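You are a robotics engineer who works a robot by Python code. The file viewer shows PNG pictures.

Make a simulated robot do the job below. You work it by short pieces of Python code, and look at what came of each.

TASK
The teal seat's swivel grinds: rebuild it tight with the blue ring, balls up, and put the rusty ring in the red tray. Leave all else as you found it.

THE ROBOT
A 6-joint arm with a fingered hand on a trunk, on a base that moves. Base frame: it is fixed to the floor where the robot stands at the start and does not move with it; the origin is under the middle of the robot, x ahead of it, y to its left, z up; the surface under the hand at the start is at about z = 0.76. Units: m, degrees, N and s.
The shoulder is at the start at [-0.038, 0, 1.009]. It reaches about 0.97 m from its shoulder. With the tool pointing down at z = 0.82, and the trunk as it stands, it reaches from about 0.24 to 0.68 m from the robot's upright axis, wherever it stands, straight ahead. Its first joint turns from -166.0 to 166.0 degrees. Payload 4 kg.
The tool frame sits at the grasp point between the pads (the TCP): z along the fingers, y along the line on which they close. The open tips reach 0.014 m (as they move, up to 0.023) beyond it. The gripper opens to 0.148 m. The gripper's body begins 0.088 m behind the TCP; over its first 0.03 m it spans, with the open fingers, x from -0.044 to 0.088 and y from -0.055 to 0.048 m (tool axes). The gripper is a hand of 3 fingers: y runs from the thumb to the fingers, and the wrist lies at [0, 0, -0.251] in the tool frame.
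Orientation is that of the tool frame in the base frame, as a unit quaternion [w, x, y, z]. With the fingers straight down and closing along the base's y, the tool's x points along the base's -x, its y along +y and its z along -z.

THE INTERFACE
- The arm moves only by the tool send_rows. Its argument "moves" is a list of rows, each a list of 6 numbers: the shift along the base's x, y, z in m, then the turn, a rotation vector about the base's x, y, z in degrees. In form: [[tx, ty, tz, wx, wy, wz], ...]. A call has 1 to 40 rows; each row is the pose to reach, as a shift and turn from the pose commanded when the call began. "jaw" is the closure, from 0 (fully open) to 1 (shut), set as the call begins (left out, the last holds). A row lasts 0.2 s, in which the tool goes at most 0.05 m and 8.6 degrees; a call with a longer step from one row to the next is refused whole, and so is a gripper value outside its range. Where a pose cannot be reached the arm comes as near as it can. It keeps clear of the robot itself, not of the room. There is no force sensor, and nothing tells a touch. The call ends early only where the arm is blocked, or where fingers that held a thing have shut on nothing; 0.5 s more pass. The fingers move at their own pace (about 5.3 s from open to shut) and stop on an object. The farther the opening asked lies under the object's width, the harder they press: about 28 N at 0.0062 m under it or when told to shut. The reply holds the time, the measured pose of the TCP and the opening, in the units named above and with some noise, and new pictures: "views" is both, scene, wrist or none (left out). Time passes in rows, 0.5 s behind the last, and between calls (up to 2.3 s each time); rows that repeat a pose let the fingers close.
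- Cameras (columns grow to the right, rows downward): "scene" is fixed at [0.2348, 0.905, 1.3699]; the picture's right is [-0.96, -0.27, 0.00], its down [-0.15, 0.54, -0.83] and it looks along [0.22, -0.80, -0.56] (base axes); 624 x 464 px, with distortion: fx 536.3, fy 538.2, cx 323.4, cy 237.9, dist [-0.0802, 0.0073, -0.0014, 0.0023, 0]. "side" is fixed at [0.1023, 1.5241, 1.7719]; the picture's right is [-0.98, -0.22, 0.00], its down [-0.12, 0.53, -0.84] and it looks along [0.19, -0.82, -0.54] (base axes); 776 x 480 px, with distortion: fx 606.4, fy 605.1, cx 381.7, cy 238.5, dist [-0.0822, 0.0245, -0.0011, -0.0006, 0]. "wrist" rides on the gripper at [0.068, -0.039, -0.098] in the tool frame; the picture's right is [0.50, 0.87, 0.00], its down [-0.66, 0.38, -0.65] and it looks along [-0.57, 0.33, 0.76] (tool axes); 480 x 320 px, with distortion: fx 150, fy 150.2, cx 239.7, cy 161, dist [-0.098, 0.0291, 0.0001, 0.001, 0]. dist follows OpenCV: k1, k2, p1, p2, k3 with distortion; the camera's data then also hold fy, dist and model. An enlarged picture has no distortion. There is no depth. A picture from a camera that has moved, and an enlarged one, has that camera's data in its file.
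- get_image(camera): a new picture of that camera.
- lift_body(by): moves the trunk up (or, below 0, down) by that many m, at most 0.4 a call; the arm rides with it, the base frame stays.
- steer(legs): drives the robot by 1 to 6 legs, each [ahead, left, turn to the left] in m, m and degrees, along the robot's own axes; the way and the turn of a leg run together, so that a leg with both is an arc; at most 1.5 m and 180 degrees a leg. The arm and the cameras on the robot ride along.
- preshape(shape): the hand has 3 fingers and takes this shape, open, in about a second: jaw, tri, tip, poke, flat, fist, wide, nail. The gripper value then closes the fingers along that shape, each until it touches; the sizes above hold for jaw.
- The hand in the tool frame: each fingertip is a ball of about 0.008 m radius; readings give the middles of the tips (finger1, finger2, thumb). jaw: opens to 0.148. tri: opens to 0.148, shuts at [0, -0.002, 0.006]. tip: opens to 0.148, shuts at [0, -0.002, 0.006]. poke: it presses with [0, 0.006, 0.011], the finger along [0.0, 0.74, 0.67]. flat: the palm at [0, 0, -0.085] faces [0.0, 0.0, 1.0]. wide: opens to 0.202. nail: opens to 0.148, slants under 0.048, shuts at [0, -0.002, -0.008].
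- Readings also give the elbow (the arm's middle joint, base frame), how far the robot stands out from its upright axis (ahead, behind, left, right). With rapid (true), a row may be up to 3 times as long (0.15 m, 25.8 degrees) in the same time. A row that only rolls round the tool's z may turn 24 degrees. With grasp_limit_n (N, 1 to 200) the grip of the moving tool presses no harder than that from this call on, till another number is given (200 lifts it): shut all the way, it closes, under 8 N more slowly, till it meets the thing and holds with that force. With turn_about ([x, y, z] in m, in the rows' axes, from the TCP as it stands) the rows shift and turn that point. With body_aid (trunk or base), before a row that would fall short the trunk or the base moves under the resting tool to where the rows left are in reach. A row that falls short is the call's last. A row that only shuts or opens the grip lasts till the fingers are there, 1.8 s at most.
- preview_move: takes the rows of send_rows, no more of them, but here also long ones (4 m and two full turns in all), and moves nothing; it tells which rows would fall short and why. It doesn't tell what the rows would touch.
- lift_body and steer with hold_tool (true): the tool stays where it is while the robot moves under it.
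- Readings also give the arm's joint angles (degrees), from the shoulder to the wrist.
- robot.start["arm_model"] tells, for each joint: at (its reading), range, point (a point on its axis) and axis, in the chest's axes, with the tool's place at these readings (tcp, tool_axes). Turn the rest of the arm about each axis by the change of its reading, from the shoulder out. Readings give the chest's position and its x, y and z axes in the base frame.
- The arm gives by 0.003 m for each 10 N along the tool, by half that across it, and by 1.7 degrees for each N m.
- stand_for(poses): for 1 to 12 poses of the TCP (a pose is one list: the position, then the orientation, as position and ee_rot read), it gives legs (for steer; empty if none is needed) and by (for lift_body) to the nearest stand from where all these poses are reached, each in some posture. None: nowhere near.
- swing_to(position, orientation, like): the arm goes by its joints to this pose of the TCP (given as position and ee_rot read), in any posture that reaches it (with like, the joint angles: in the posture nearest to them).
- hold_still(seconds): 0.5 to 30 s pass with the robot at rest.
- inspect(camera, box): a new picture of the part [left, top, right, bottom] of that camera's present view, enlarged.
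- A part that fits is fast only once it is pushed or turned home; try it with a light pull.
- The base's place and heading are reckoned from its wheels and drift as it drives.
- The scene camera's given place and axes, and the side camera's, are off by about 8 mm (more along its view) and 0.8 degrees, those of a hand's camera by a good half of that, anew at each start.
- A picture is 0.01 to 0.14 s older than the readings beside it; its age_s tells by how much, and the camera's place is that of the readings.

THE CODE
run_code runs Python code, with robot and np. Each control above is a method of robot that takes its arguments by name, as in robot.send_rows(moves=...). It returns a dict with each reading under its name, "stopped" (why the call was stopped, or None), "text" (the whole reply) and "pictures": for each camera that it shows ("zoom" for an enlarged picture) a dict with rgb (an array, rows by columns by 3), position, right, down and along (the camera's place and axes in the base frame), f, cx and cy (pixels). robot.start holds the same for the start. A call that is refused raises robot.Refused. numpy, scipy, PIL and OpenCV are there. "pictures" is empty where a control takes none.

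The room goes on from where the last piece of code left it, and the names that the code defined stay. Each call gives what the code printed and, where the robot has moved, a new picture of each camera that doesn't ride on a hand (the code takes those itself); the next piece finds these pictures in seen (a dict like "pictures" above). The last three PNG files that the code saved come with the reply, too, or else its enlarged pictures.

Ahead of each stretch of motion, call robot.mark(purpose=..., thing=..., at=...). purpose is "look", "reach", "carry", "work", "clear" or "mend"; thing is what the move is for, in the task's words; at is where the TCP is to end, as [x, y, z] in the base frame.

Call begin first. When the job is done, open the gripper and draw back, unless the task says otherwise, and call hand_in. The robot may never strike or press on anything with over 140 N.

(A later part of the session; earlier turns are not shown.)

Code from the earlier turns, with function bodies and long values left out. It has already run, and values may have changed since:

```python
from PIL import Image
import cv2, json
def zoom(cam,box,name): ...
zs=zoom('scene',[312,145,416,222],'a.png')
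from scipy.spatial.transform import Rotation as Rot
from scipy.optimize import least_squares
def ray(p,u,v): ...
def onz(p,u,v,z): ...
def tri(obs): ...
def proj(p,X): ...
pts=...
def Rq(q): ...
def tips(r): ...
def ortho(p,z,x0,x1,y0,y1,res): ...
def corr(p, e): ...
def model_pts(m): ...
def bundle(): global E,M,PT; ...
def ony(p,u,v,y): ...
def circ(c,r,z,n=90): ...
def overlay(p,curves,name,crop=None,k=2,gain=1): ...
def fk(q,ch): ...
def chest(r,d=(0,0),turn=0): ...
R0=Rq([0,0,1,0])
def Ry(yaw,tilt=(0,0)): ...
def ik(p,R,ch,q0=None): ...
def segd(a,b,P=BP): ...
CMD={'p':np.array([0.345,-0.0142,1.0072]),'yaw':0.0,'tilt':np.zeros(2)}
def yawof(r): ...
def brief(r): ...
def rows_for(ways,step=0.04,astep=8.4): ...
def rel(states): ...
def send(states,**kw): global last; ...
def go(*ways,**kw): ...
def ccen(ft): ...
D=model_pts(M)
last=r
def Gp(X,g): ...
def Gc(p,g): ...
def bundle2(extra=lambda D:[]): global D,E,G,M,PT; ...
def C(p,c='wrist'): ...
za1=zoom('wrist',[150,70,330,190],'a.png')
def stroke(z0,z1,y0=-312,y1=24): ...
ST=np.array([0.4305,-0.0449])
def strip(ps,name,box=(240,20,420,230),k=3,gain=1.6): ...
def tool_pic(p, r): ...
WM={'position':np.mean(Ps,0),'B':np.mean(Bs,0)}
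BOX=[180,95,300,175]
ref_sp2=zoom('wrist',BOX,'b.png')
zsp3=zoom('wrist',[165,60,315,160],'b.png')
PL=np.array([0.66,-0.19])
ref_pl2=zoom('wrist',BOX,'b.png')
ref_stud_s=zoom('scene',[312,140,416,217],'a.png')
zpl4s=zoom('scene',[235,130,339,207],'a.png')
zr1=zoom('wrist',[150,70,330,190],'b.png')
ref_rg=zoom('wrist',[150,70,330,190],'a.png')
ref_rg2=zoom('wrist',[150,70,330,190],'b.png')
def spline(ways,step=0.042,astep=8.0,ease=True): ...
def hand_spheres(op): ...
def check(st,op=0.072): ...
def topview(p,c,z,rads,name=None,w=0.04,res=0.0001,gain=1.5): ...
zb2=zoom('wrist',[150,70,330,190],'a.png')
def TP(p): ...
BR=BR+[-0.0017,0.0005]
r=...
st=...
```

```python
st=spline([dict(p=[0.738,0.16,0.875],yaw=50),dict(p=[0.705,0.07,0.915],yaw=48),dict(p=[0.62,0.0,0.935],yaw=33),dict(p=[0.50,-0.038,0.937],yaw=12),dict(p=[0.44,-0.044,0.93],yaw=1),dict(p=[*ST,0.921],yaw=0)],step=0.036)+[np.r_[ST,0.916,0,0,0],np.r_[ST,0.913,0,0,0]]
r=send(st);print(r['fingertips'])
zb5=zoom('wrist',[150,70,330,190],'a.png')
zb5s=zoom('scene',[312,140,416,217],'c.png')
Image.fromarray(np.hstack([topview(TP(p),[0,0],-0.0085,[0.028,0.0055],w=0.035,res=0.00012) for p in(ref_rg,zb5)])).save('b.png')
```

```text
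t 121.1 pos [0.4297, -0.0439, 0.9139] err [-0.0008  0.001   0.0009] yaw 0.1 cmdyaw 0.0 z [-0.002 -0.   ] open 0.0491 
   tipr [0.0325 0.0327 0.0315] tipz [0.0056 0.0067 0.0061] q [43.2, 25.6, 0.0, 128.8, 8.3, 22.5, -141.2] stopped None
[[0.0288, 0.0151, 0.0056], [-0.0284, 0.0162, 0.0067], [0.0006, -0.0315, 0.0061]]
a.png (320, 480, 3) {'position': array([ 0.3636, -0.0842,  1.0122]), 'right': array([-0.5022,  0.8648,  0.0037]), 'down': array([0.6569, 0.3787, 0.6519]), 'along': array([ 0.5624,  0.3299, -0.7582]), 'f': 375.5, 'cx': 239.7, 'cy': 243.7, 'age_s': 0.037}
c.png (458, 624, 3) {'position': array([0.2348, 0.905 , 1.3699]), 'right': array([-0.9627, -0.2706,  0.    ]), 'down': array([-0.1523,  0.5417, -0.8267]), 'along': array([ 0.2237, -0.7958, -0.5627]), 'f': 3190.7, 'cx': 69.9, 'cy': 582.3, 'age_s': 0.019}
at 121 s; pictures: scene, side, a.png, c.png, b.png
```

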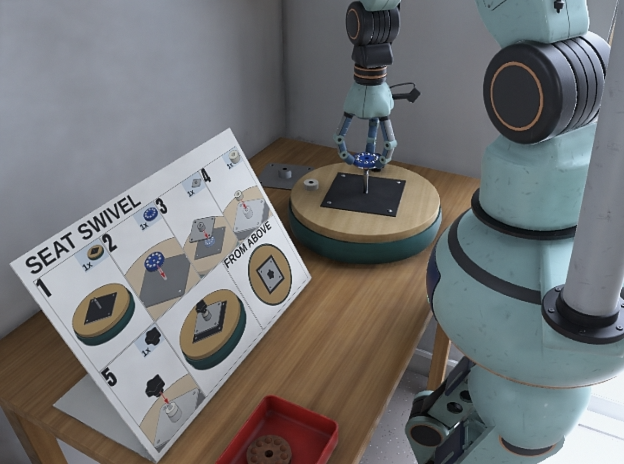

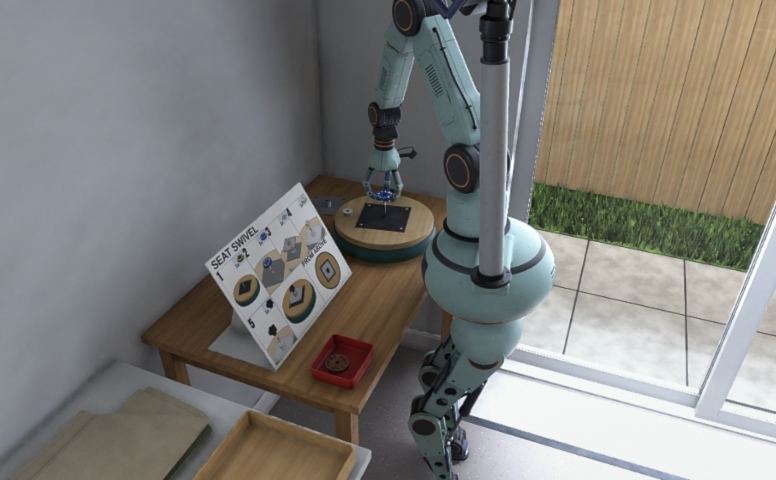

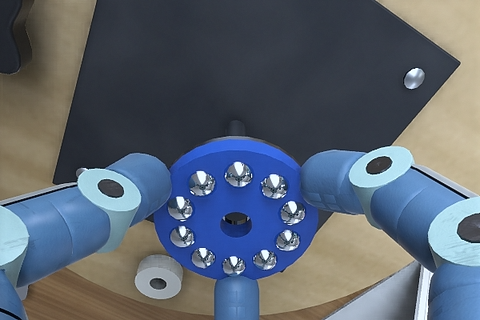

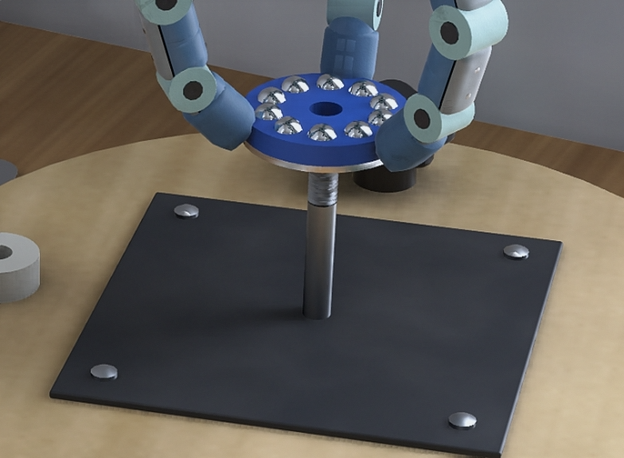

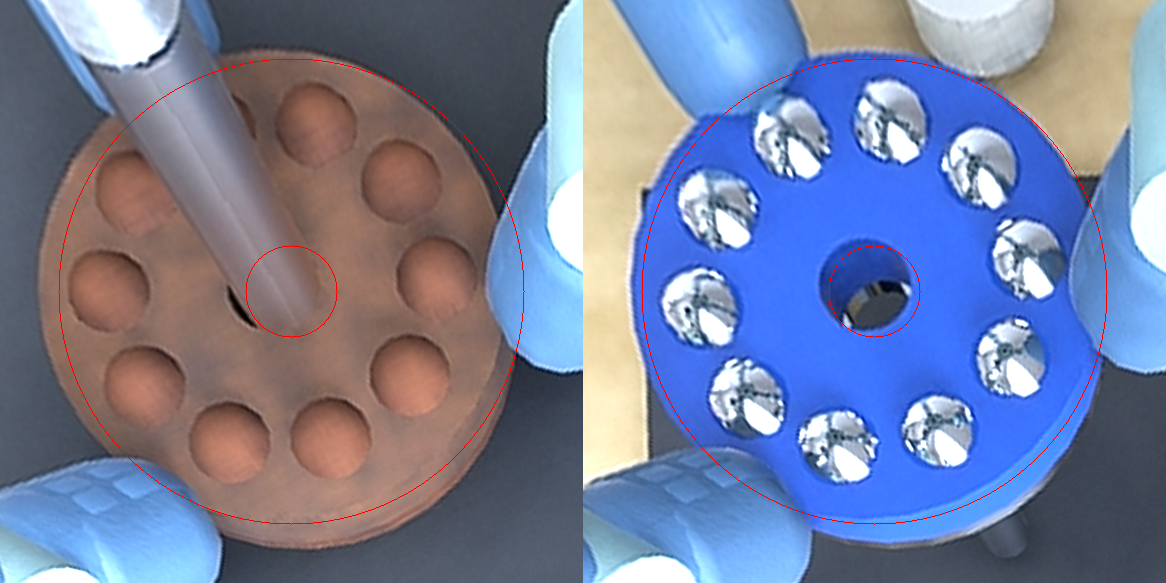

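```python
def elev(p,c,z0,z1,w=0.02,res=0.0001,marks=(0.005,),gain=1.5):
    d=np.r_[c,0]-p['position'];d[2]=0;d/=np.linalg.norm(d);e=np.array([d[1],-d[0],0])
    n=int(round(w/res));ss=np.arange(-n,n+1)*res;zz=np.arange(z1,z0,-res)
    P=np.r_[c,0]+e*ss[None,:,None]+np.array([0,0,1.])*zz[:,None,None];uv=proj(p,P.reshape(-1,3))
    im=cv2.remap(p['rgb'],uv[0].reshape(P.shape[:2]).astype('f4'),uv[1].reshape(P.shape[:2]).astype('f4'),cv2.INTER_CUBIC)
    im=np.clip(255*(im/255.)**(1/gain),0,255).astype('u1')
    for m in marks:
        for s in(-1,1):im[::3,n+s*int(round(m/res))]=(255,0,0)
    print('right =',e[:2])
    return im
zb6s=zoom('scene',[340,145,392,200],'c.png')
zb6=zoom('wrist',[200,105,280,165],'c.png')
Image.fromarray(np.hstack([elev(C(zb6s,'scene'),ST,0.822,0.918,0.03,marks=(0.005,0.028)),elev(C(zb6),ST,0.822,0.918,0.03,marks=(0.005,))])).save('a.png')
```

```text
c.png (458, 624, 3) {'position': array([0.2348, 0.905 , 1.3699]), 'right': array([-0.9627, -0.2706,  0.    ]), 'down': array([-0.1523,  0.5417, -0.8267]), 'along': array([ 0.2237, -0.7958, -0.5627]), 'f': 4470.0, 'cx': -43.4, 'cy': 773.0, 'age_s': 0.019}
c.png (320, 480, 3) {'position': array([ 0.3636, -0.0842,  1.0122]), 'right': array([-0.5022,  0.8648,  0.0037]), 'down': array([0.6569, 0.3787, 0.6519]), 'along': array([ 0.5624,  0.3299, -0.7582]), 'f': 785.5, 'cx': 238.6, 'cy': 299.1, 'age_s': 0.037}
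right = [-0.9794 -0.2021]
right = [ 0.4875 -0.8731]
at 121 s; pictures: c.png, a.png
```

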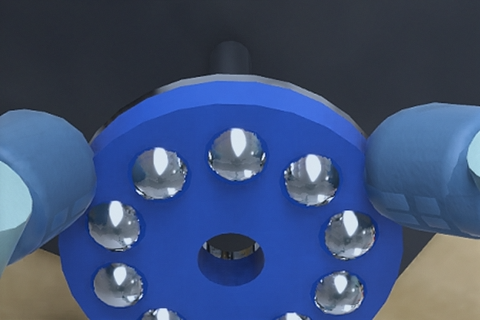

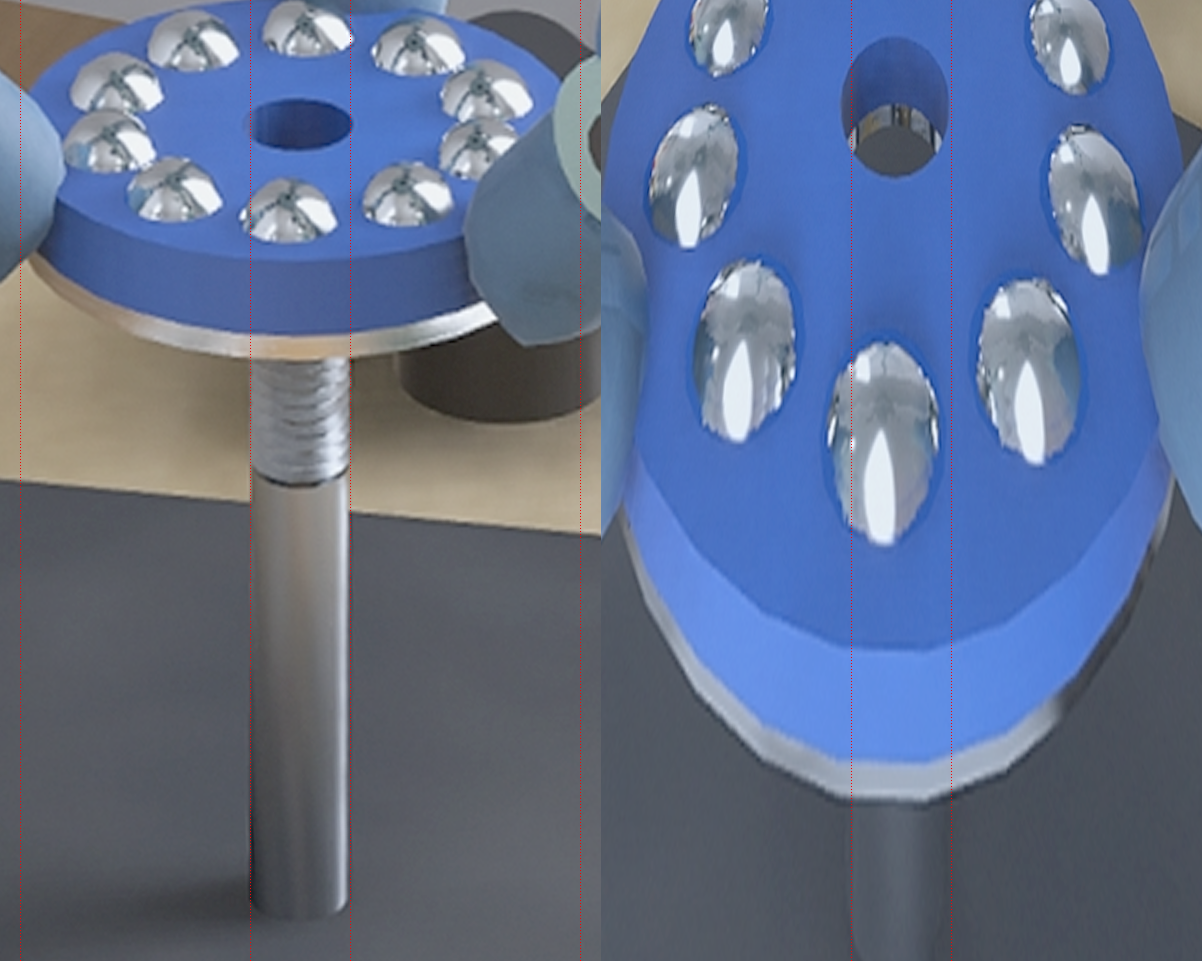

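```python
r=go(dict(p=[*ST,0.900],n=4));print(r['fingertips'])
zb7=zoom('wrist',[150,70,330,190],'a.png')
zb7s=zoom('scene',[340,145,392,200],'c.png')
```

```text
t 122.1 pos [0.4299, -0.0443, 0.9008] err [-0.0006  0.0006  0.0008] yaw 0.1 cmdyaw 0.0 z [-0.002 -0.   ] open 0.0492 
   tipr [0.0325 0.0327 0.0315] tipz [0.0056 0.0067 0.0061] q [43.1, 27.5, 0.0, 128.7, 8.9, 20.6, -141.9] stopped None
[[0.0288, 0.0151, 0.0056], [-0.0284, 0.0162, 0.0067], [0.0006, -0.0315, 0.0061]]
a.png (320, 480, 3) {'position': array([ 0.3636, -0.0842,  0.9995]), 'right': array([-0.5023,  0.8647,  0.0023]), 'down': array([0.6574, 0.3802, 0.6505]), 'along': array([ 0.5617,  0.3283, -0.7595]), 'f': 375.5, 'cx': 239.7, 'cy': 243.7, 'age_s': 0.021}
c.png (458, 624, 3) {'position': array([0.2348, 0.905 , 1.3699]), 'right': array([-0.9627, -0.2706,  0.    ]), 'down': array([-0.1523,  0.5417, -0.8267]), 'along': array([ 0.2237, -0.7958, -0.5627]), 'f': 4470.0, 'cx': -43.4, 'cy': 773.0, 'age_s': 0.036}
at 122 s; pictures: scene, side, a.png, c.png
```

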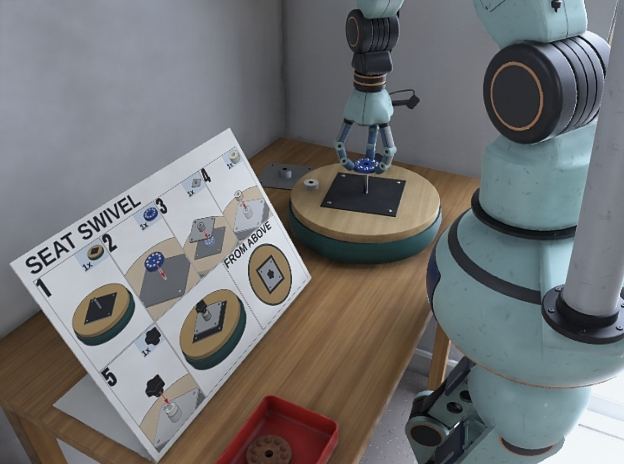

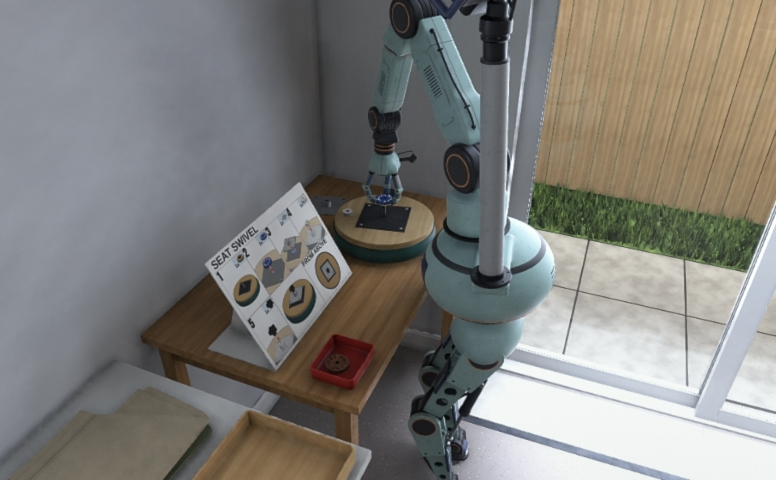

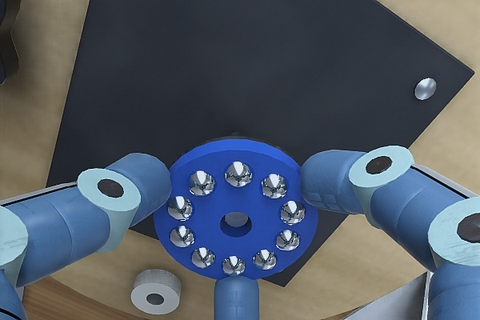

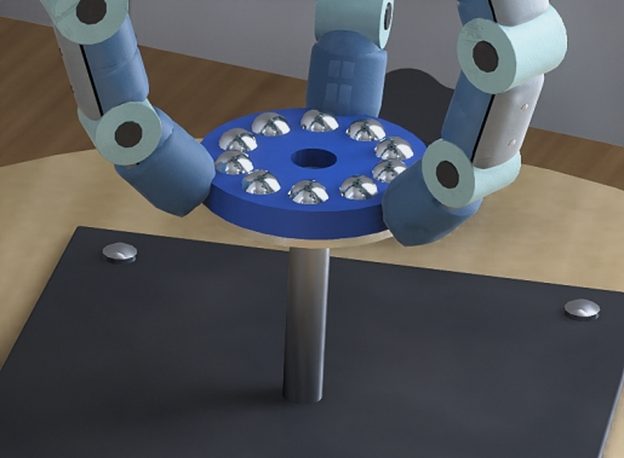

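```python
r=go(dict(p=[*ST,0.893],n=2),dict(p=[*ST,0.853],n=5),dict(p=[*ST,0.846],n=2));print(r['fingertips'])
zb8=zoom('wrist',[150,70,330,190],'a.png')
if r['position'][2]<0.8495 and not r['stopped']:
    robot.mark(purpose='clear',thing='blue ring',at=[*ST,0.895])
    r=go(dict(n=1),dict(p=[*ST,0.86]),dict(p=[*ST,0.895]),jaw=0.55)
    robot.mark(purpose='reach',thing='swivel top plate',at=[*PL,0.779])
    PL=np.array([0.6595,-0.1895])
    r=send(spline([dict(p=[0.445,-0.054,0.922]),dict(p=[0.54,-0.113,0.92]),dict(p=[0.64,-0.177,0.875]),dict(p=[*PL,0.83]),dict(p=[*PL,0.795])])+[np.r_[PL,0.785,0,0,0],np.r_[PL,0.7795,0,0,0]],jaw=0.67)
    zpl5=zoom('wrist',BOX,'a.png')
    Image.fromarray(np.hstack([topview(TP(p),[0,0],0.001,[0.016,0.0055],w=0.025,res=0.0001) for p in(ref_pl2,zpl5)])).save('b.png')
zb9s=zoom('scene',[325,155,403,212],'c.png')
```

```text
t 124.3 pos [0.4303, -0.0434, 0.8468] err [-0.0002  0.0015  0.0008] yaw 0.1 cmdyaw 0.0 z [-0.004 -0.   ] open 0.05 
   tipr [0.0325 0.0325 0.0315] tipz [0.0056 0.0049 0.0061] q [42.5, 36.0, 0.0, 127.7, 13.6, 13.2, -146.2] stopped None
[[0.0288, 0.0151, 0.0056], [-0.0282, 0.0161, 0.0049], [0.0006, -0.0315, 0.0061]]
a.png (320, 480, 3) {'position': array([ 0.3634, -0.0844,  0.9446]), 'right': array([-0.5021,  0.8648,  0.0033]), 'down': array([0.6571, 0.3791, 0.6515]), 'along': array([ 0.5622,  0.3294, -0.7586]), 'f': 375.5, 'cx': 239.7, 'cy': 243.7, 'age_s': 0.039}
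t 126.0 pos [0.428, -0.0442, 0.8955] err [-0.0025  0.0007  0.0005] yaw 0.1 cmdyaw 0.0 z [ 0.    -0.002] open 0.0668 
   tipr [0.0425 0.0415 0.042 ] tipz [0.0055 0.0058 0.006 ] q [43.2, 28.2, 0.0, 129.0, 9.4, 19.6, -142.4] stopped None
t 128.9 pos [0.6599, -0.1901, 0.7793] err [ 0.0004 -0.0006 -0.0002] yaw 0.1 cmdyaw 0.0 z [-0.002 -0.   ] open 0.0486 
   tipr [0.0308 0.0322 0.0319] tipz [0.006  0.006  0.0057] q [38.0, 69.1, 0.0, 59.6, 3.8, 47.8, -130.9] stopped None
a.png (320, 480, 3) {'position': array([ 0.5936, -0.2299,  0.8786]), 'right': array([-0.5021,  0.8648,  0.0025]), 'down': array([0.657 , 0.3795, 0.6514]), 'along': array([ 0.5624,  0.3288, -0.7587]), 'f': 580.0, 'cx': 238.9, 'cy': 264.3, 'age_s': 0.024}
c.png (458, 624, 3) {'position': array([0.2348, 0.905 , 1.3699]), 'right': array([-0.9627, -0.2706,  0.    ]), 'down': array([-0.1523,  0.5417, -0.8267]), 'along': array([ 0.2237, -0.7958, -0.5627]), 'f': 4279.9, 'cx': -12.6, 'cy': 662.5, 'age_s': 0.039}
at 129 s; pictures: scene, side, a.png, b.png, c.png
```

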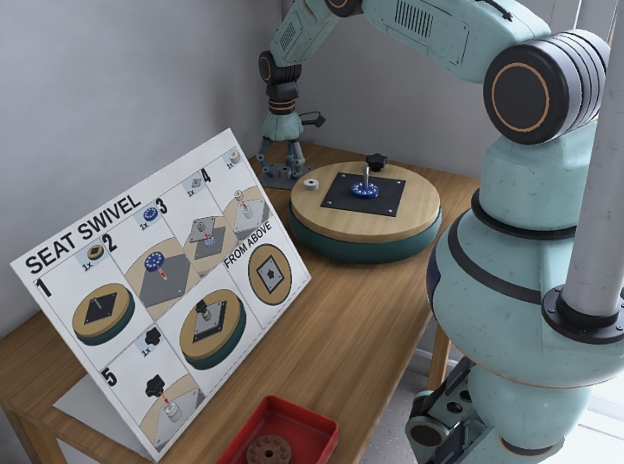

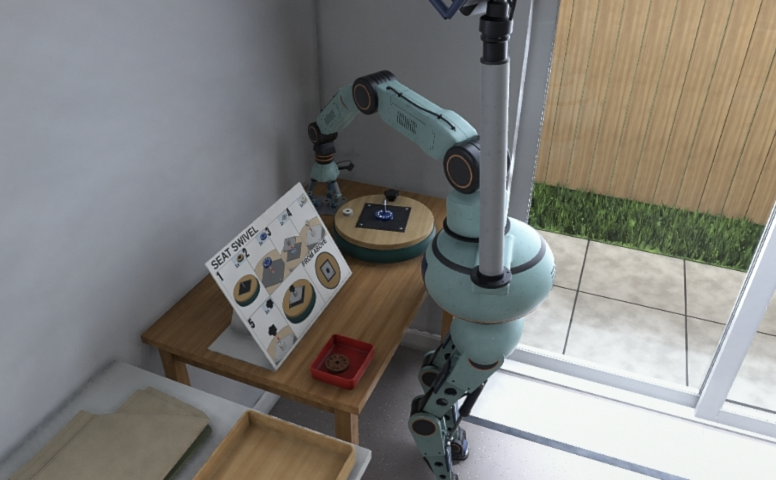

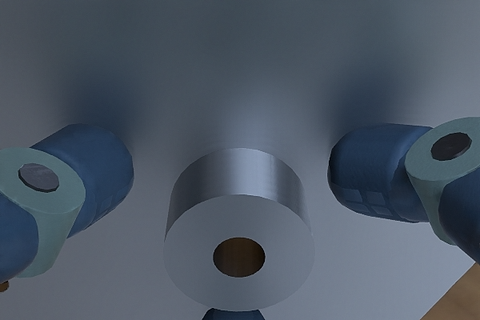

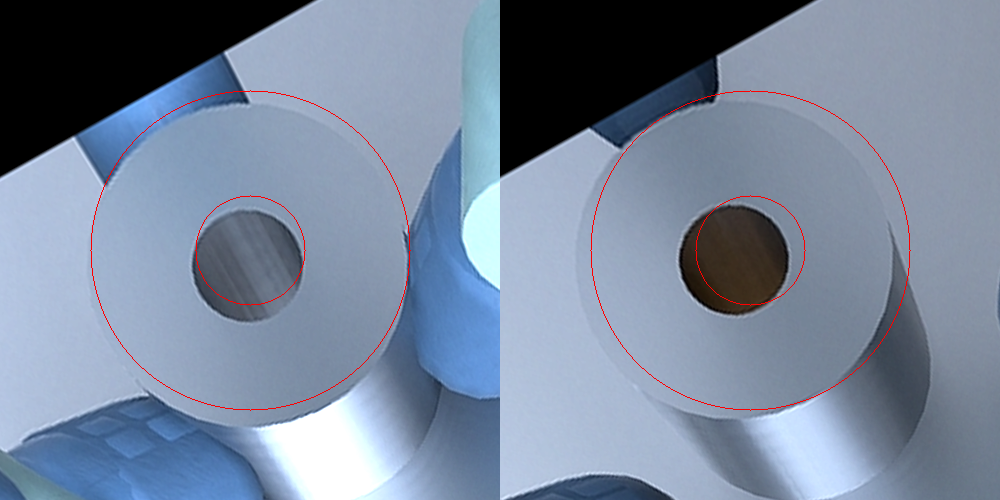

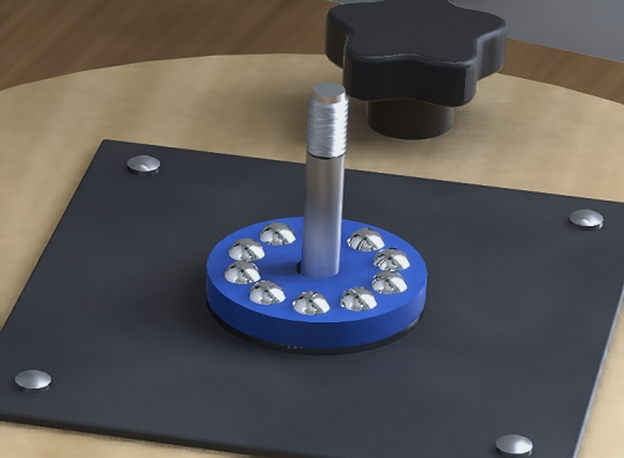

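```python
r=go(dict(n=2),jaw=1.0,grasp_limit_n=18);print(r['fingertips'])
assert 0.025<r['opening']<0.031
robot.mark(purpose='carry',thing='swivel top plate',at=[*ST,0.863])
st=spline([dict(p=[*PL,0.825]),dict(p=[0.65,-0.184,0.875]),dict(p=[0.60,-0.152,0.92]),dict(p=[0.50,-0.088,0.938]),dict(p=[0.44,-0.051,0.935]),dict(p=[*ST,0.925])],step=0.038)+[np.r_[ST,0.919,0,0,0],np.r_[ST,0.916,0,0,0]]
r=send(st);print(r['fingertips'])
zpl6=zoom('wrist',BOX,'a.png');zpl6w=zoom('wrist',[120,20,360,180],'a.png')
zpl6s=zoom('scene',[312,140,416,217],'c.png')
Image.fromarray(np.hstack([topview(TP(p),[0,0],0.001,[0.016,0.0055],w=0.025,res=0.0001) for p in(ref_pl2,zpl6)])).save('b.png')
```

```text
t 130.5 pos [0.6597, -0.1902, 0.779] err [ 0.0002 -0.0007 -0.0005] yaw 0.1 cmdyaw 0.0 z [-0.002 -0.   ] open 0.027 
   tipr [0.0224 0.02   0.0193] tipz [0.0046 0.0047 0.0063] q [38.0, 69.1, 0.0, 59.7, 3.8, 47.7, -130.9] stopped None
[[0.0189, 0.0121, 0.0046], [-0.0177, 0.0094, 0.0047], [0.0, -0.0193, 0.0063]]
t 133.8 pos [0.4313, -0.0443, 0.916] err [0.0008 0.0006 0.    ] yaw 0.1 cmdyaw 0.0 z [-0.002 -0.   ] open 0.0271 
   tipr [0.0229 0.02   0.0197] tipz [0.005  0.0047 0.0049] q [43.3, 25.2, 0.0, 128.7, 8.1, 22.9, -141.2] stopped None
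[[0.0201, 0.011, 0.005], [-0.0177, 0.0094, 0.0047], [0.0003, -0.0197, 0.0049]]
a.png (320, 480, 3) {'position': array([ 0.3639, -0.0842,  1.0148]), 'right': array([-0.5013,  0.8653,  0.002 ]), 'down': array([0.6564, 0.3787, 0.6525]), 'along': array([ 0.5639,  0.3284, -0.7578]), 'f': 580.0, 'cx': 238.9, 'cy': 264.3, 'age_s': 0.043}
a.png (320, 480, 3) {'position': array([ 0.3639, -0.0842,  1.0148]), 'right': array([-0.5013,  0.8653,  0.002 ]), 'down': array([0.6564, 0.3787, 0.6525]), 'along': array([ 0.5639,  0.3284, -0.7578]), 'f': 275.2, 'cx': 240.2, 'cy': 282.5, 'age_s': 0.043}
c.png (458, 624, 3) {'position': array([0.2348, 0.905 , 1.3699]), 'right': array([-0.9627, -0.2706,  0.    ]), 'down': array([-0.1523,  0.5417, -0.8267]), 'along': array([ 0.2237, -0.7958, -0.5627]), 'f': 3190.7, 'cx': 69.9, 'cy': 582.3, 'age_s': 0.024}
at 134 s; pictures: scene, side, a.png, c.png, b.png
```

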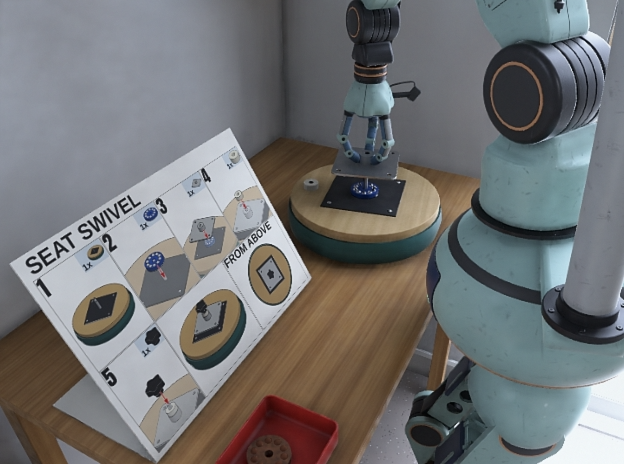

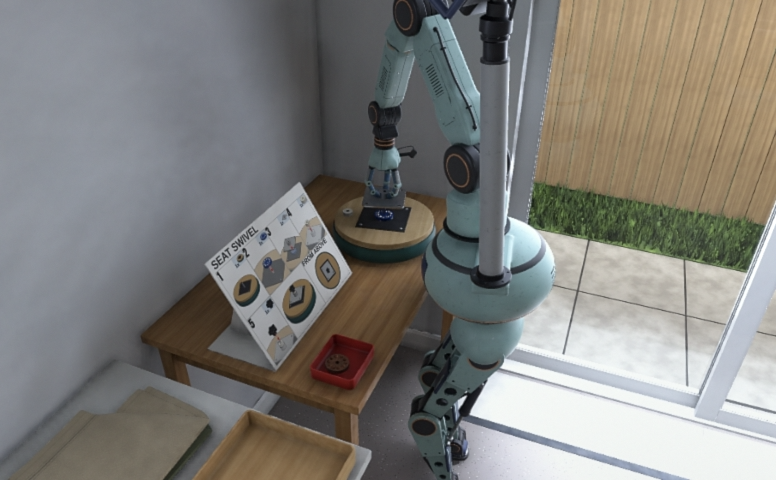

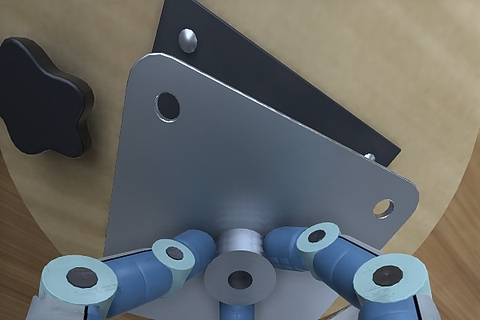

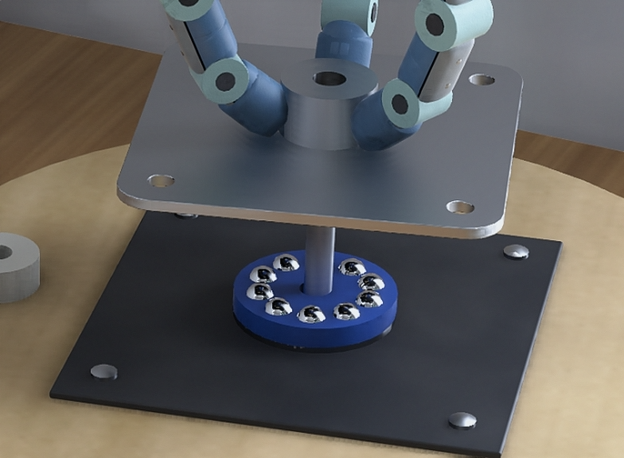

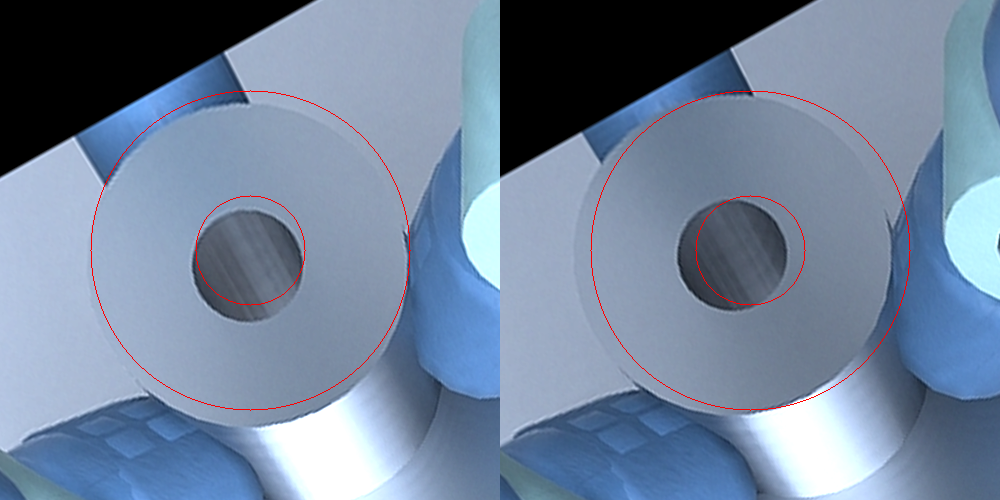

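```python
def patches(items,name,h=24,k=6,cols=4,gain=1.4):
    T_=[]
    for p,(u,v) in items:
        A=np.array([[1/k,0,u-h],[0,1/k,v-h]]);im=cv2.warpAffine(p['rgb'],A,(2*h*k+1,2*h*k+1),flags=cv2.INTER_CUBIC|cv2.WARP_INVERSE_MAP)
        im=np.clip(255*(im/255.)**(1/gain),0,255).astype('u1');im[h*k,::4]=(255,0,0);im[::4,h*k]=(255,0,0)
        T_.append(np.pad(im,((0,11),(0,11),(0,0))))
    while len(T_)%cols:T_.append(T_[0]*0)
    Image.fromarray(np.vstack([np.hstack(T_[i:i+cols]) for i in range(0,len(T_),cols)])).save(name)
zpl6d=zoom('side',[320,160,449,240],'b.png')
uvh=proj(TP(zpl6),[-0.0005,0.0017,0.001]);print(uvh)
items=[(zpl6s,(161,181)),(zpl6s,(460,207)),(zpl6s,(482,79)),(zpl6s,(329,78)),(zpl6w,(167.5,107)),(zpl6w,(383,207)),(zpl6w,(402,150)),(zpl6w,(188,41))]
patches(items,'a.png')
```

```text
b.png (481, 776, 3) {'position': array([0.1023, 1.5241, 1.7719]), 'right': array([-0.9751, -0.2219,  0.    ]), 'down': array([-0.1201,  0.5277, -0.8409]), 'along': array([ 0.1866, -0.82  , -0.5412]), 'f': 3628.0, 'cx': 370.9, 'cy': 471.6, 'age_s': 0.033}
[237.7308 258.9859]
at 134 s; pictures: b.png, a.png
```

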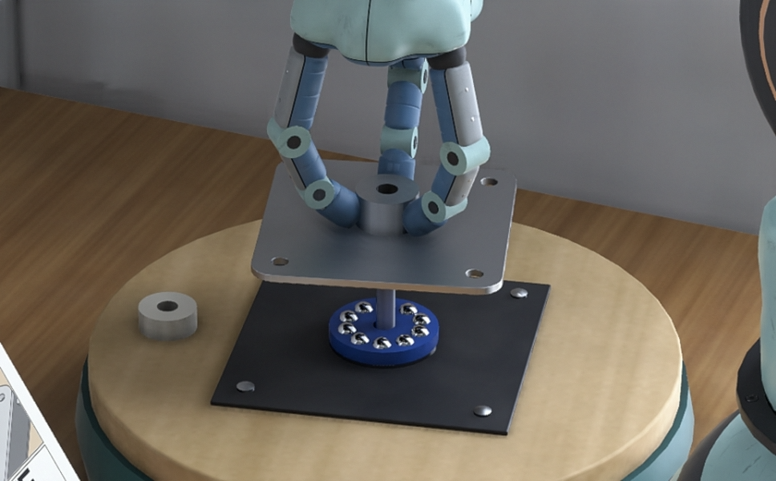

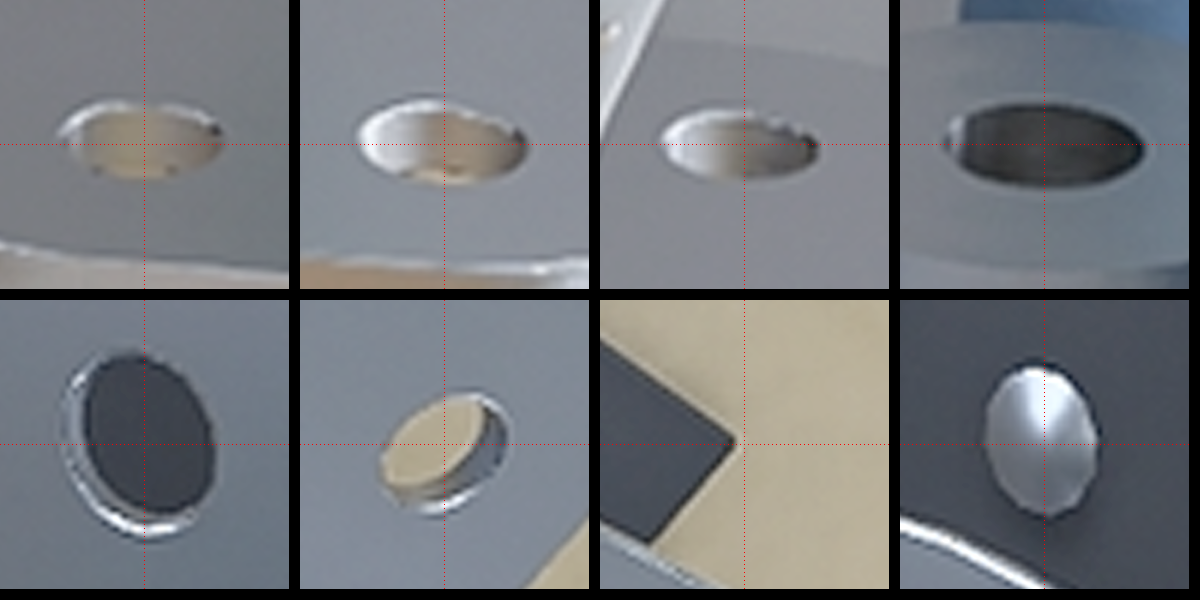

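```python
hh=0.048
PM={'h++':[hh,hh,0.004],'h-+':[-hh,hh,0.004],'h--':[-hh,-hh,0.004],'h+-':[hh,-hh,0.004],'hub':[0,0,0.022]}
def wrist_at(p,r):
    # average of the picture's own pose, the TCP reading and the commanded place
    R=Rq(r['ee_rot']);q=dict(p);B=(np.stack([p['right'],p['down'],p['along']],1)+R@WM['B'])/2
    q['position']=(p['position']+np.array(r['position'])+R@WM['position']+CMD['p']+R@WM['position'])/3
    q['right'],q['down'],q['along']=B.T
    return C(q)
def fitplate(obs,x0,fixed=()):
    def res(x):
        R=Rot.from_rotvec(x[3:6]).as_matrix();r=[]
        for p,w,k,uv,s in obs:r+=list((proj(corr(p,x[6:]) if w else p,x[:3]+R@PM[k] if isinstance(k,str) else k)-uv)/s)
        return np.r_[r,x[6:9]/0.0004,x[9:]/0.0015]
    so=least_squares(res,np.r_[x0,0,0,0.03,np.zeros(6)],x_scale=0.01);sd=np.sqrt(np.diag(np.linalg.inv(so.jac.T@so.jac)))
    print('bottom hole',so.x[:3],'+-',sd[:3],'rot',np.degrees(so.x[3:6]),'+-',np.degrees(sd[3:6]),'res',so.fun.round(1));return so.x
s_=C(zpl6s,'scene');d_=C(zpl6d,'side');w_=wrist_at(zpl6w,last);w2_=wrist_at(zpl6,last)
os_=[(s_,0,'h++',(160.3,180.2),.6),(s_,0,'h-+',(459.7,206.5),.6),(s_,0,'h--',(481.2,79),.6),(s_,0,'hub',(329,78.2),.6),(d_,0,'h++',(280,261),1),(d_,0,'h-+',(474.5,273),1),(d_,0,'h--',(489,181.5),1),(d_,0,'hub',(387,188.5),1)]
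ow_=[(w_,1,'h--',(166.7,107),.7),(w_,1,'h-+',(383.2,208.6),.7),(w2_,1,'hub',(237.7,259),1.2),(w_,1,D['c-+'],(401,149.7),.7)]
xp=fitplate(os_+ow_,[*ST,0.895]);fitplate(os_,[*ST,0.895]);fitplate(ow_,[*ST,0.895])
print('control, plate at the start');fitplate([(C(zs,'scene'),0,k,pts[k][0],.6) for k in PM if k!='hub']+[(C(za1),1,k,uv,.7) for k,uv in(('h+-',(101,35)),('h--',(369.5,33.5)),('h++',(146,241)),('h-+',(329,239.5)))],[*ST,0.842]);
```

```text
bottom hole [ 0.4303 -0.0437  0.895 ] +- [0.0001 0.0003 0.0002] rot [ 0.1882 -0.6181  6.5288] +- [0.1544 0.1652 0.1188] res [ 0.6 -0.   0.1  0.5 -0.3  0.2 -0.5  0.2 -0.8 -0.3 -0.2 -0.3  0.1 -0.5 -0.2 -0.3 -0.3 -0.6  0.6  0.2 -0.1  0.2 -0.8 -1.3 -0.7 -1.5 -1.2  1.1 -0.3
 -0.5]
bottom hole [ 0.43   -0.0427  0.8955] +- [0.0004 0.0021 0.001 ] rot [ 0.2476 -0.5684  6.511 ] +- [0.1744 0.1815 0.1509] res [ 0.3 -0.   0.4  0.2  0.2  0.2 -0.5  0.1 -0.9 -0.2 -0.1 -0.3  0.2 -0.4 -0.2 -0.2  0.   0.   0.   0.   0.   0. ]
bottom hole [ 0.4306 -0.0434  0.8946] +- [0.0004 0.0005 0.0015] rot [ 0.3101 -0.9686  6.6218] +- [1.9861 2.951  0.4991] res [ 0.   0.  -0.   0.  -0.  -0.  -0.6 -1.6 -0.5 -1.5 -0.4  1.1 -0.2 -0.7]
control, plate at the start
bottom hole [ 0.4304 -0.0439  0.8421] +- [0.0001 0.0004 0.0002] rot [0.1291 0.0159 1.6839] +- [0.131  0.1359 0.0922] res [ 0.5 -0.  -0.1 -0.3 -0.6 -0.1  1.  -0.   0.3  0.5 -0.8  0.1 -0.3 -0.4 -0.2 -0.3 -1.3  0.2  1.1 -0.2 -0.8 -0.3]
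at 134 s; pictures: none, as the robot has not moved
```

```python
SQ=ST+[0,-0.0003]
r=go(dict(p=[*SQ,0.903],yaw=-1,n=4));print(r['fingertips'])
zz=zoom('wrist',[120,20,360,180],'a.png')
if r['position'][2]<0.9052 and not r['stopped']:
    r=go(dict(p=[*SQ,0.895],yaw=-2,n=2),dict(p=[*SQ,0.87],yaw=-4.8,n=4),dict(p=[*SQ,0.862],n=2));print(r['fingertips'])
zpl7=zoom('wrist',[120,20,360,180],'b.png')
zpl7s=zoom('scene',[312,145,416,222],'c.png')
```

```text
t 134.9 pos [0.4303, -0.0453, 0.9025] err [-0.0002 -0.0001 -0.0005] yaw -0.8 cmdyaw -1.0 z [-0.004  0.   ] open 0.0271 
   tipr [0.0229 0.02   0.0197] tipz [0.005  0.0047 0.0049] q [43.1, 27.2, 0.0, 128.7, 8.7, 21.0, -140.7] stopped None
[[0.0201, 0.011, 0.005], [-0.0172, 0.0102, 0.0047], [0.0003, -0.0197, 0.0049]]
a.png (320, 480, 3) {'position': array([ 0.3626, -0.0846,  1.001 ]), 'right': array([-0.4856,  0.8742,  0.002 ]), 'down': array([0.6647, 0.3678, 0.6504]), 'along': array([ 0.5678,  0.3171, -0.7597]), 'f': 275.2, 'cx': 240.2, 'cy': 282.5, 'age_s': 0.027}
t 136.8 pos [0.4308, -0.0454, 0.8623] err [ 0.0003 -0.0002  0.0003] yaw -4.7 cmdyaw -4.8 z [-0.0059  0.0022] open 0.0271 
   tipr [0.0229 0.0202 0.0197] tipz [0.005  0.0055 0.0049] q [42.7, 33.5, 0.0, 127.9, 11.5, 15.7, -139.5] stopped None
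[[0.0201, 0.011, 0.005], [-0.0167, 0.0113, 0.0055], [0.0003, -0.0197, 0.0049]]
b.png (320, 480, 3) {'position': array([ 0.3621, -0.0787,  0.9622]), 'right': array([-0.4273,  0.9041,  0.0037]), 'down': array([0.6877, 0.3224, 0.6504]), 'along': array([ 0.5868,  0.2805, -0.7596]), 'f': 275.2, 'cx': 240.2, 'cy': 282.5, 'age_s': 0.028}
c.png (458, 624, 3) {'position': array([0.2348, 0.905 , 1.3699]), 'right': array([-0.9627, -0.2706,  0.    ]), 'down': array([-0.1523,  0.5417, -0.8267]), 'along': array([ 0.2237, -0.7958, -0.5627]), 'f': 3194.3, 'cx': 69.5, 'cy': 552.8, 'age_s': 0.042}
at 137 s; pictures: scene, side, a.png, b.png, c.png
```

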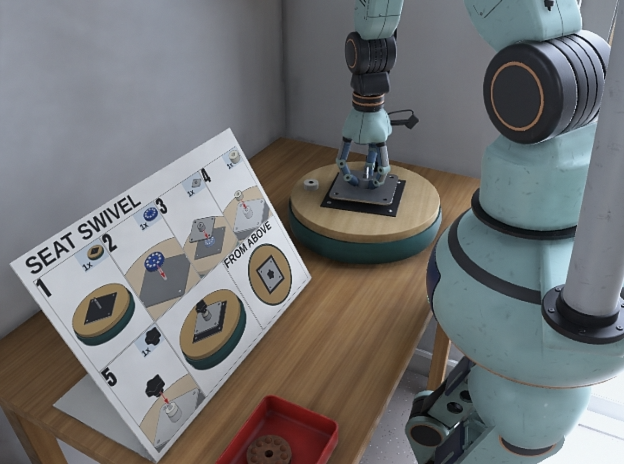

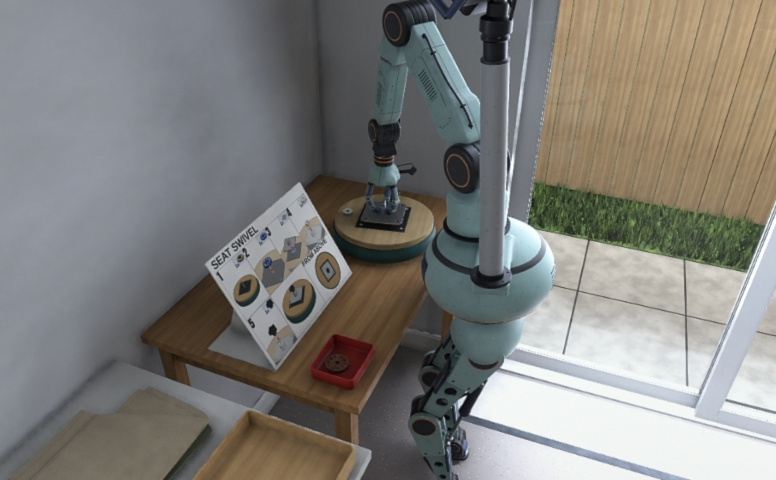

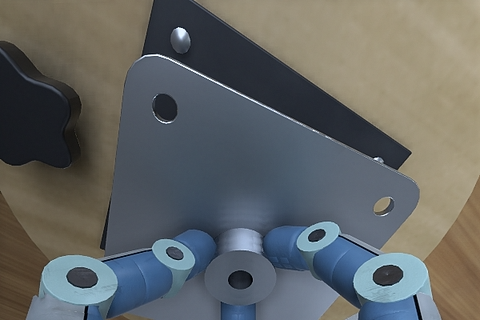

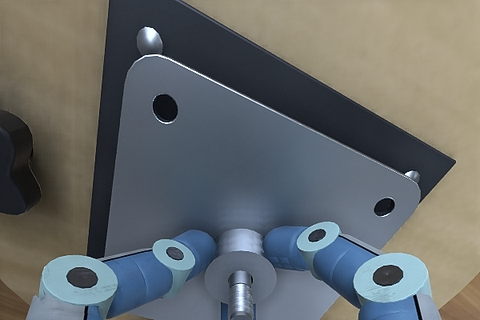

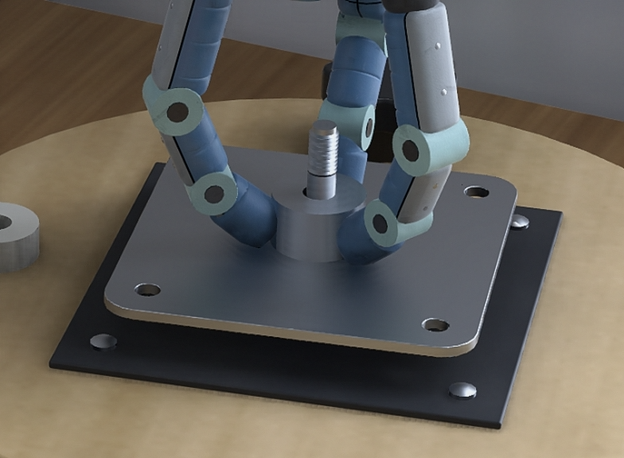

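```python
X,e=tri([(C(zsp3),238,250.5),(C(zpl4s,'scene'),457,312)]);print(X,e)
SP=X[:2]+[0,-0.0007]
robot.mark(purpose='clear',thing='swivel top plate',at=[*ST,0.9])
r=go(dict(n=1),dict(p=[*ST,0.875]),dict(p=[*ST,0.9]),jaw=0.68)
robot.mark(purpose='reach',thing='swivel spacer',at=[*SP,0.8435])
r=send(spline([dict(p=[0.442,-0.045,0.921],yaw=-4),dict(p=[0.49,-0.043,0.917],yaw=-2),dict(p=[0.534,-0.042,0.89],yaw=0),dict(p=[*SP,0.858])])+[np.r_[SP,0.849,0,0,0],np.r_[SP,0.8435,0,0,0]])
zsp4=zoom('wrist',BOX,'a.png')
Image.fromarray(np.hstack([topview(TP(p),[0,0],z,[0.015,0.0055],w=0.025,res=0.0001) for p,z in((ref_sp2,-0.001),(zsp4,-0.0065))])).save('b.png')
zz=zoom('scene',[290,140,416,232],'c.png')
```

```text
[ 0.5442 -0.0386  0.838 ] [0.0003 0.0003]
t 138.5 pos [0.4306, -0.0463, 0.9] err [ 0.0001 -0.0014  0.    ] yaw -4.7 cmdyaw -4.8 z [-0.0059  0.0022] open 0.0461 
   tipr [0.0291 0.0282 0.0294] tipz [0.0047 0.0048 0.0049] q [43.0, 27.7, 0.0, 128.5, 8.8, 20.7, -136.9] stopped None
t 140.5 pos [0.5441, -0.0386, 0.8432] err [-0.0001  0.0007 -0.0003] yaw -0.1 cmdyaw 0.0 z [-0.008  0.   ] open 0.0471 
   tipr [0.0309 0.0314 0.0316] tipz [0.0055 0.0061 0.0057] q [32.6, 41.7, 0.0, 110.6, 5.9, 24.1, -128.2] stopped None
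a.png (320, 480, 3) {'position': array([ 0.4772, -0.0786,  0.9424]), 'right': array([-0.4976,  0.8674,  0.0038]), 'down': array([0.6608, 0.3762, 0.6494]), 'along': array([ 0.5619,  0.3257, -0.7604]), 'f': 580.0, 'cx': 238.9, 'cy': 264.3, 'age_s': 0.046}
c.png (458, 624, 3) {'position': array([0.2348, 0.905 , 1.3699]), 'right': array([-0.9627, -0.2706,  0.    ]), 'down': array([-0.1523,  0.5417, -0.8267]), 'along': array([ 0.2237, -0.7958, -0.5627]), 'f': 2647.6, 'cx': 165.6, 'cy': 485.2, 'age_s': 0.027}
at 140 s; pictures: scene, side, a.png, b.png, c.png
```

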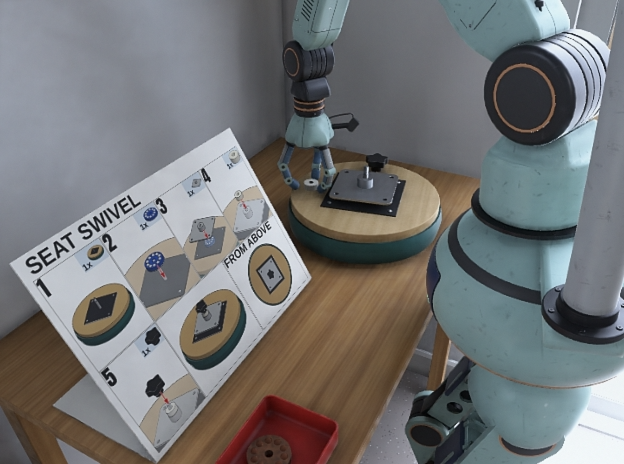

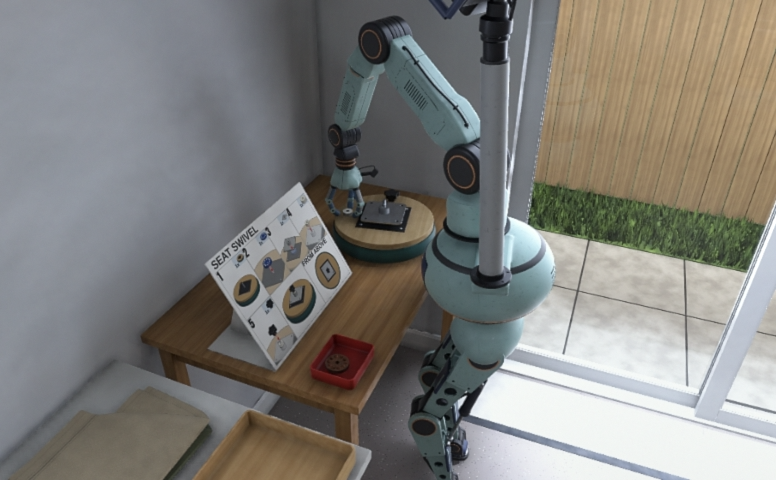

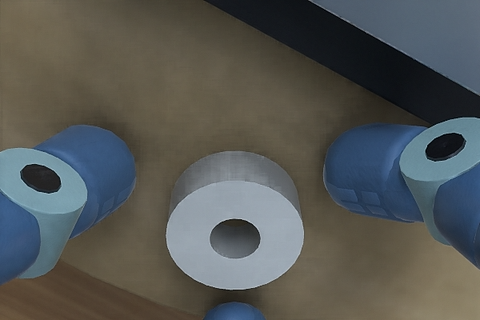

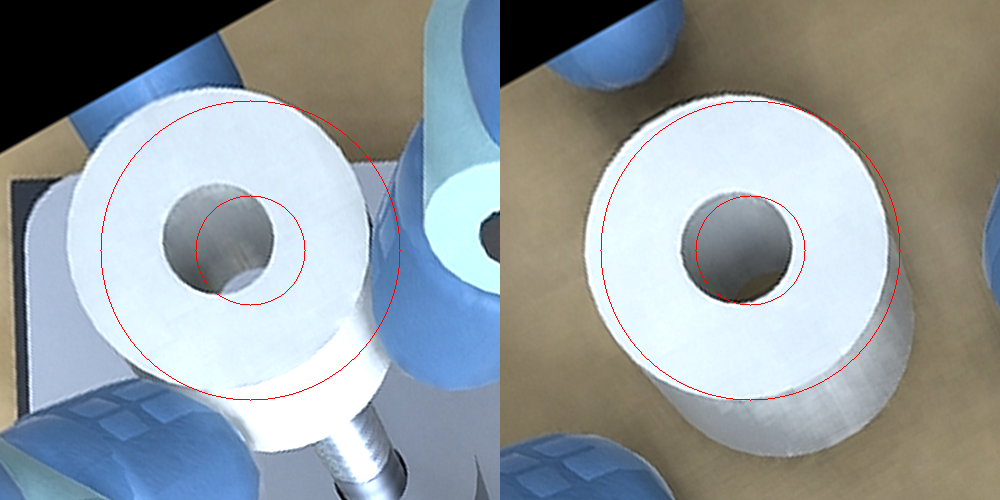

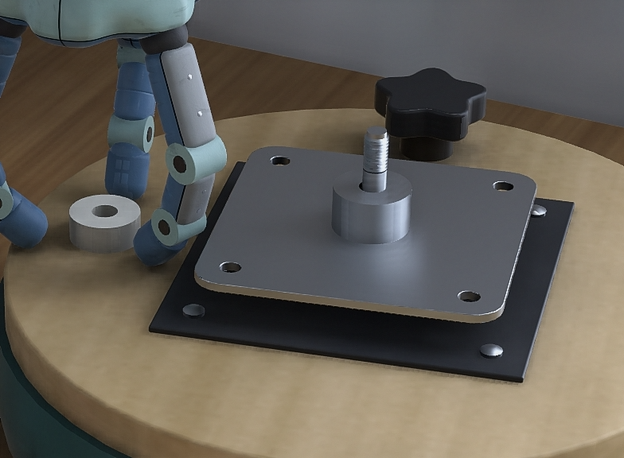

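```python
r=go(dict(n=3),jaw=1.0,grasp_limit_n=9);print(r['fingertips'])
assert 0.021<r['opening']<0.028
robot.mark(purpose='carry',thing='swivel spacer',at=[*ST,0.882])
st=[np.r_[SP,0.85,0,0,0]]+spline([dict(p=[*SP,0.872]),dict(p=[0.525,-0.04,0.905]),dict(p=[0.47,-0.043,0.93]),dict(p=[0.437,-0.0445,0.93]),dict(p=[*ST,0.922])],step=0.034)+[np.r_[ST,0.916,0,0,0],np.r_[ST,0.913,0,0,0]]
r=send(st);print(r['fingertips'])
zsp5=zoom('wrist',BOX,'a.png');zsp5s=zoom('scene',[340,145,392,200],'c.png')
Image.fromarray(np.hstack([elev(C(zsp5s,'scene'),ST,0.845,0.925,0.025,marks=(0.005,0.015)),elev(wrist_at(zsp5,r),ST,0.845,0.925,0.025,marks=(0.005,0.015))])).save('b.png')
```

```text
t 142.2 pos [0.5439, -0.0386, 0.8432] err [-0.0003  0.0007 -0.0003] yaw -0.1 cmdyaw 0.0 z [-0.008  0.   ] open 0.0262 
   tipr [0.0204 0.0217 0.0186] tipz [0.0045 0.0062 0.0049] q [32.6, 41.7, 0.0, 110.7, 5.9, 24.0, -128.2] stopped None
[[0.018, 0.0097, 0.0045], [-0.0188, 0.0109, 0.0062], [-0.0007, -0.0186, 0.0049]]
t 144.7 pos [0.4307, -0.0446, 0.9127] err [ 0.0002  0.0003 -0.0003] yaw -0.1 cmdyaw 0.0 z [-0.008  0.   ] open 0.0265 
   tipr [0.0192 0.0209 0.0186] tipz [0.0049 0.0051 0.0049] q [43.1, 25.8, 0.0, 128.4, 7.9, 22.7, -140.6] stopped None
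[[0.0167, 0.0095, 0.0049], [-0.0181, 0.0105, 0.0051], [-0.0007, -0.0186, 0.0049]]
a.png (320, 480, 3) {'position': array([ 0.365 , -0.0851,  1.0112]), 'right': array([-0.4983,  0.867 ,  0.0038]), 'down': array([0.6608, 0.377 , 0.6491]), 'along': array([ 0.5612,  0.326 , -0.7608]), 'f': 580.0, 'cx': 238.9, 'cy': 264.3, 'age_s': 0.048}
c.png (458, 624, 3) {'position': array([0.2348, 0.905 , 1.3699]), 'right': array([-0.9627, -0.2706,  0.    ]), 'down': array([-0.1523,  0.5417, -0.8267]), 'along': array([ 0.2237, -0.7958, -0.5627]), 'f': 4470.0, 'cx': -43.4, 'cy': 773.0, 'age_s': 0.029}
right = [-0.9794 -0.2021]
right = [ 0.4896 -0.872 ]
at 145 s; pictures: scene, side, a.png, c.png, b.png
```

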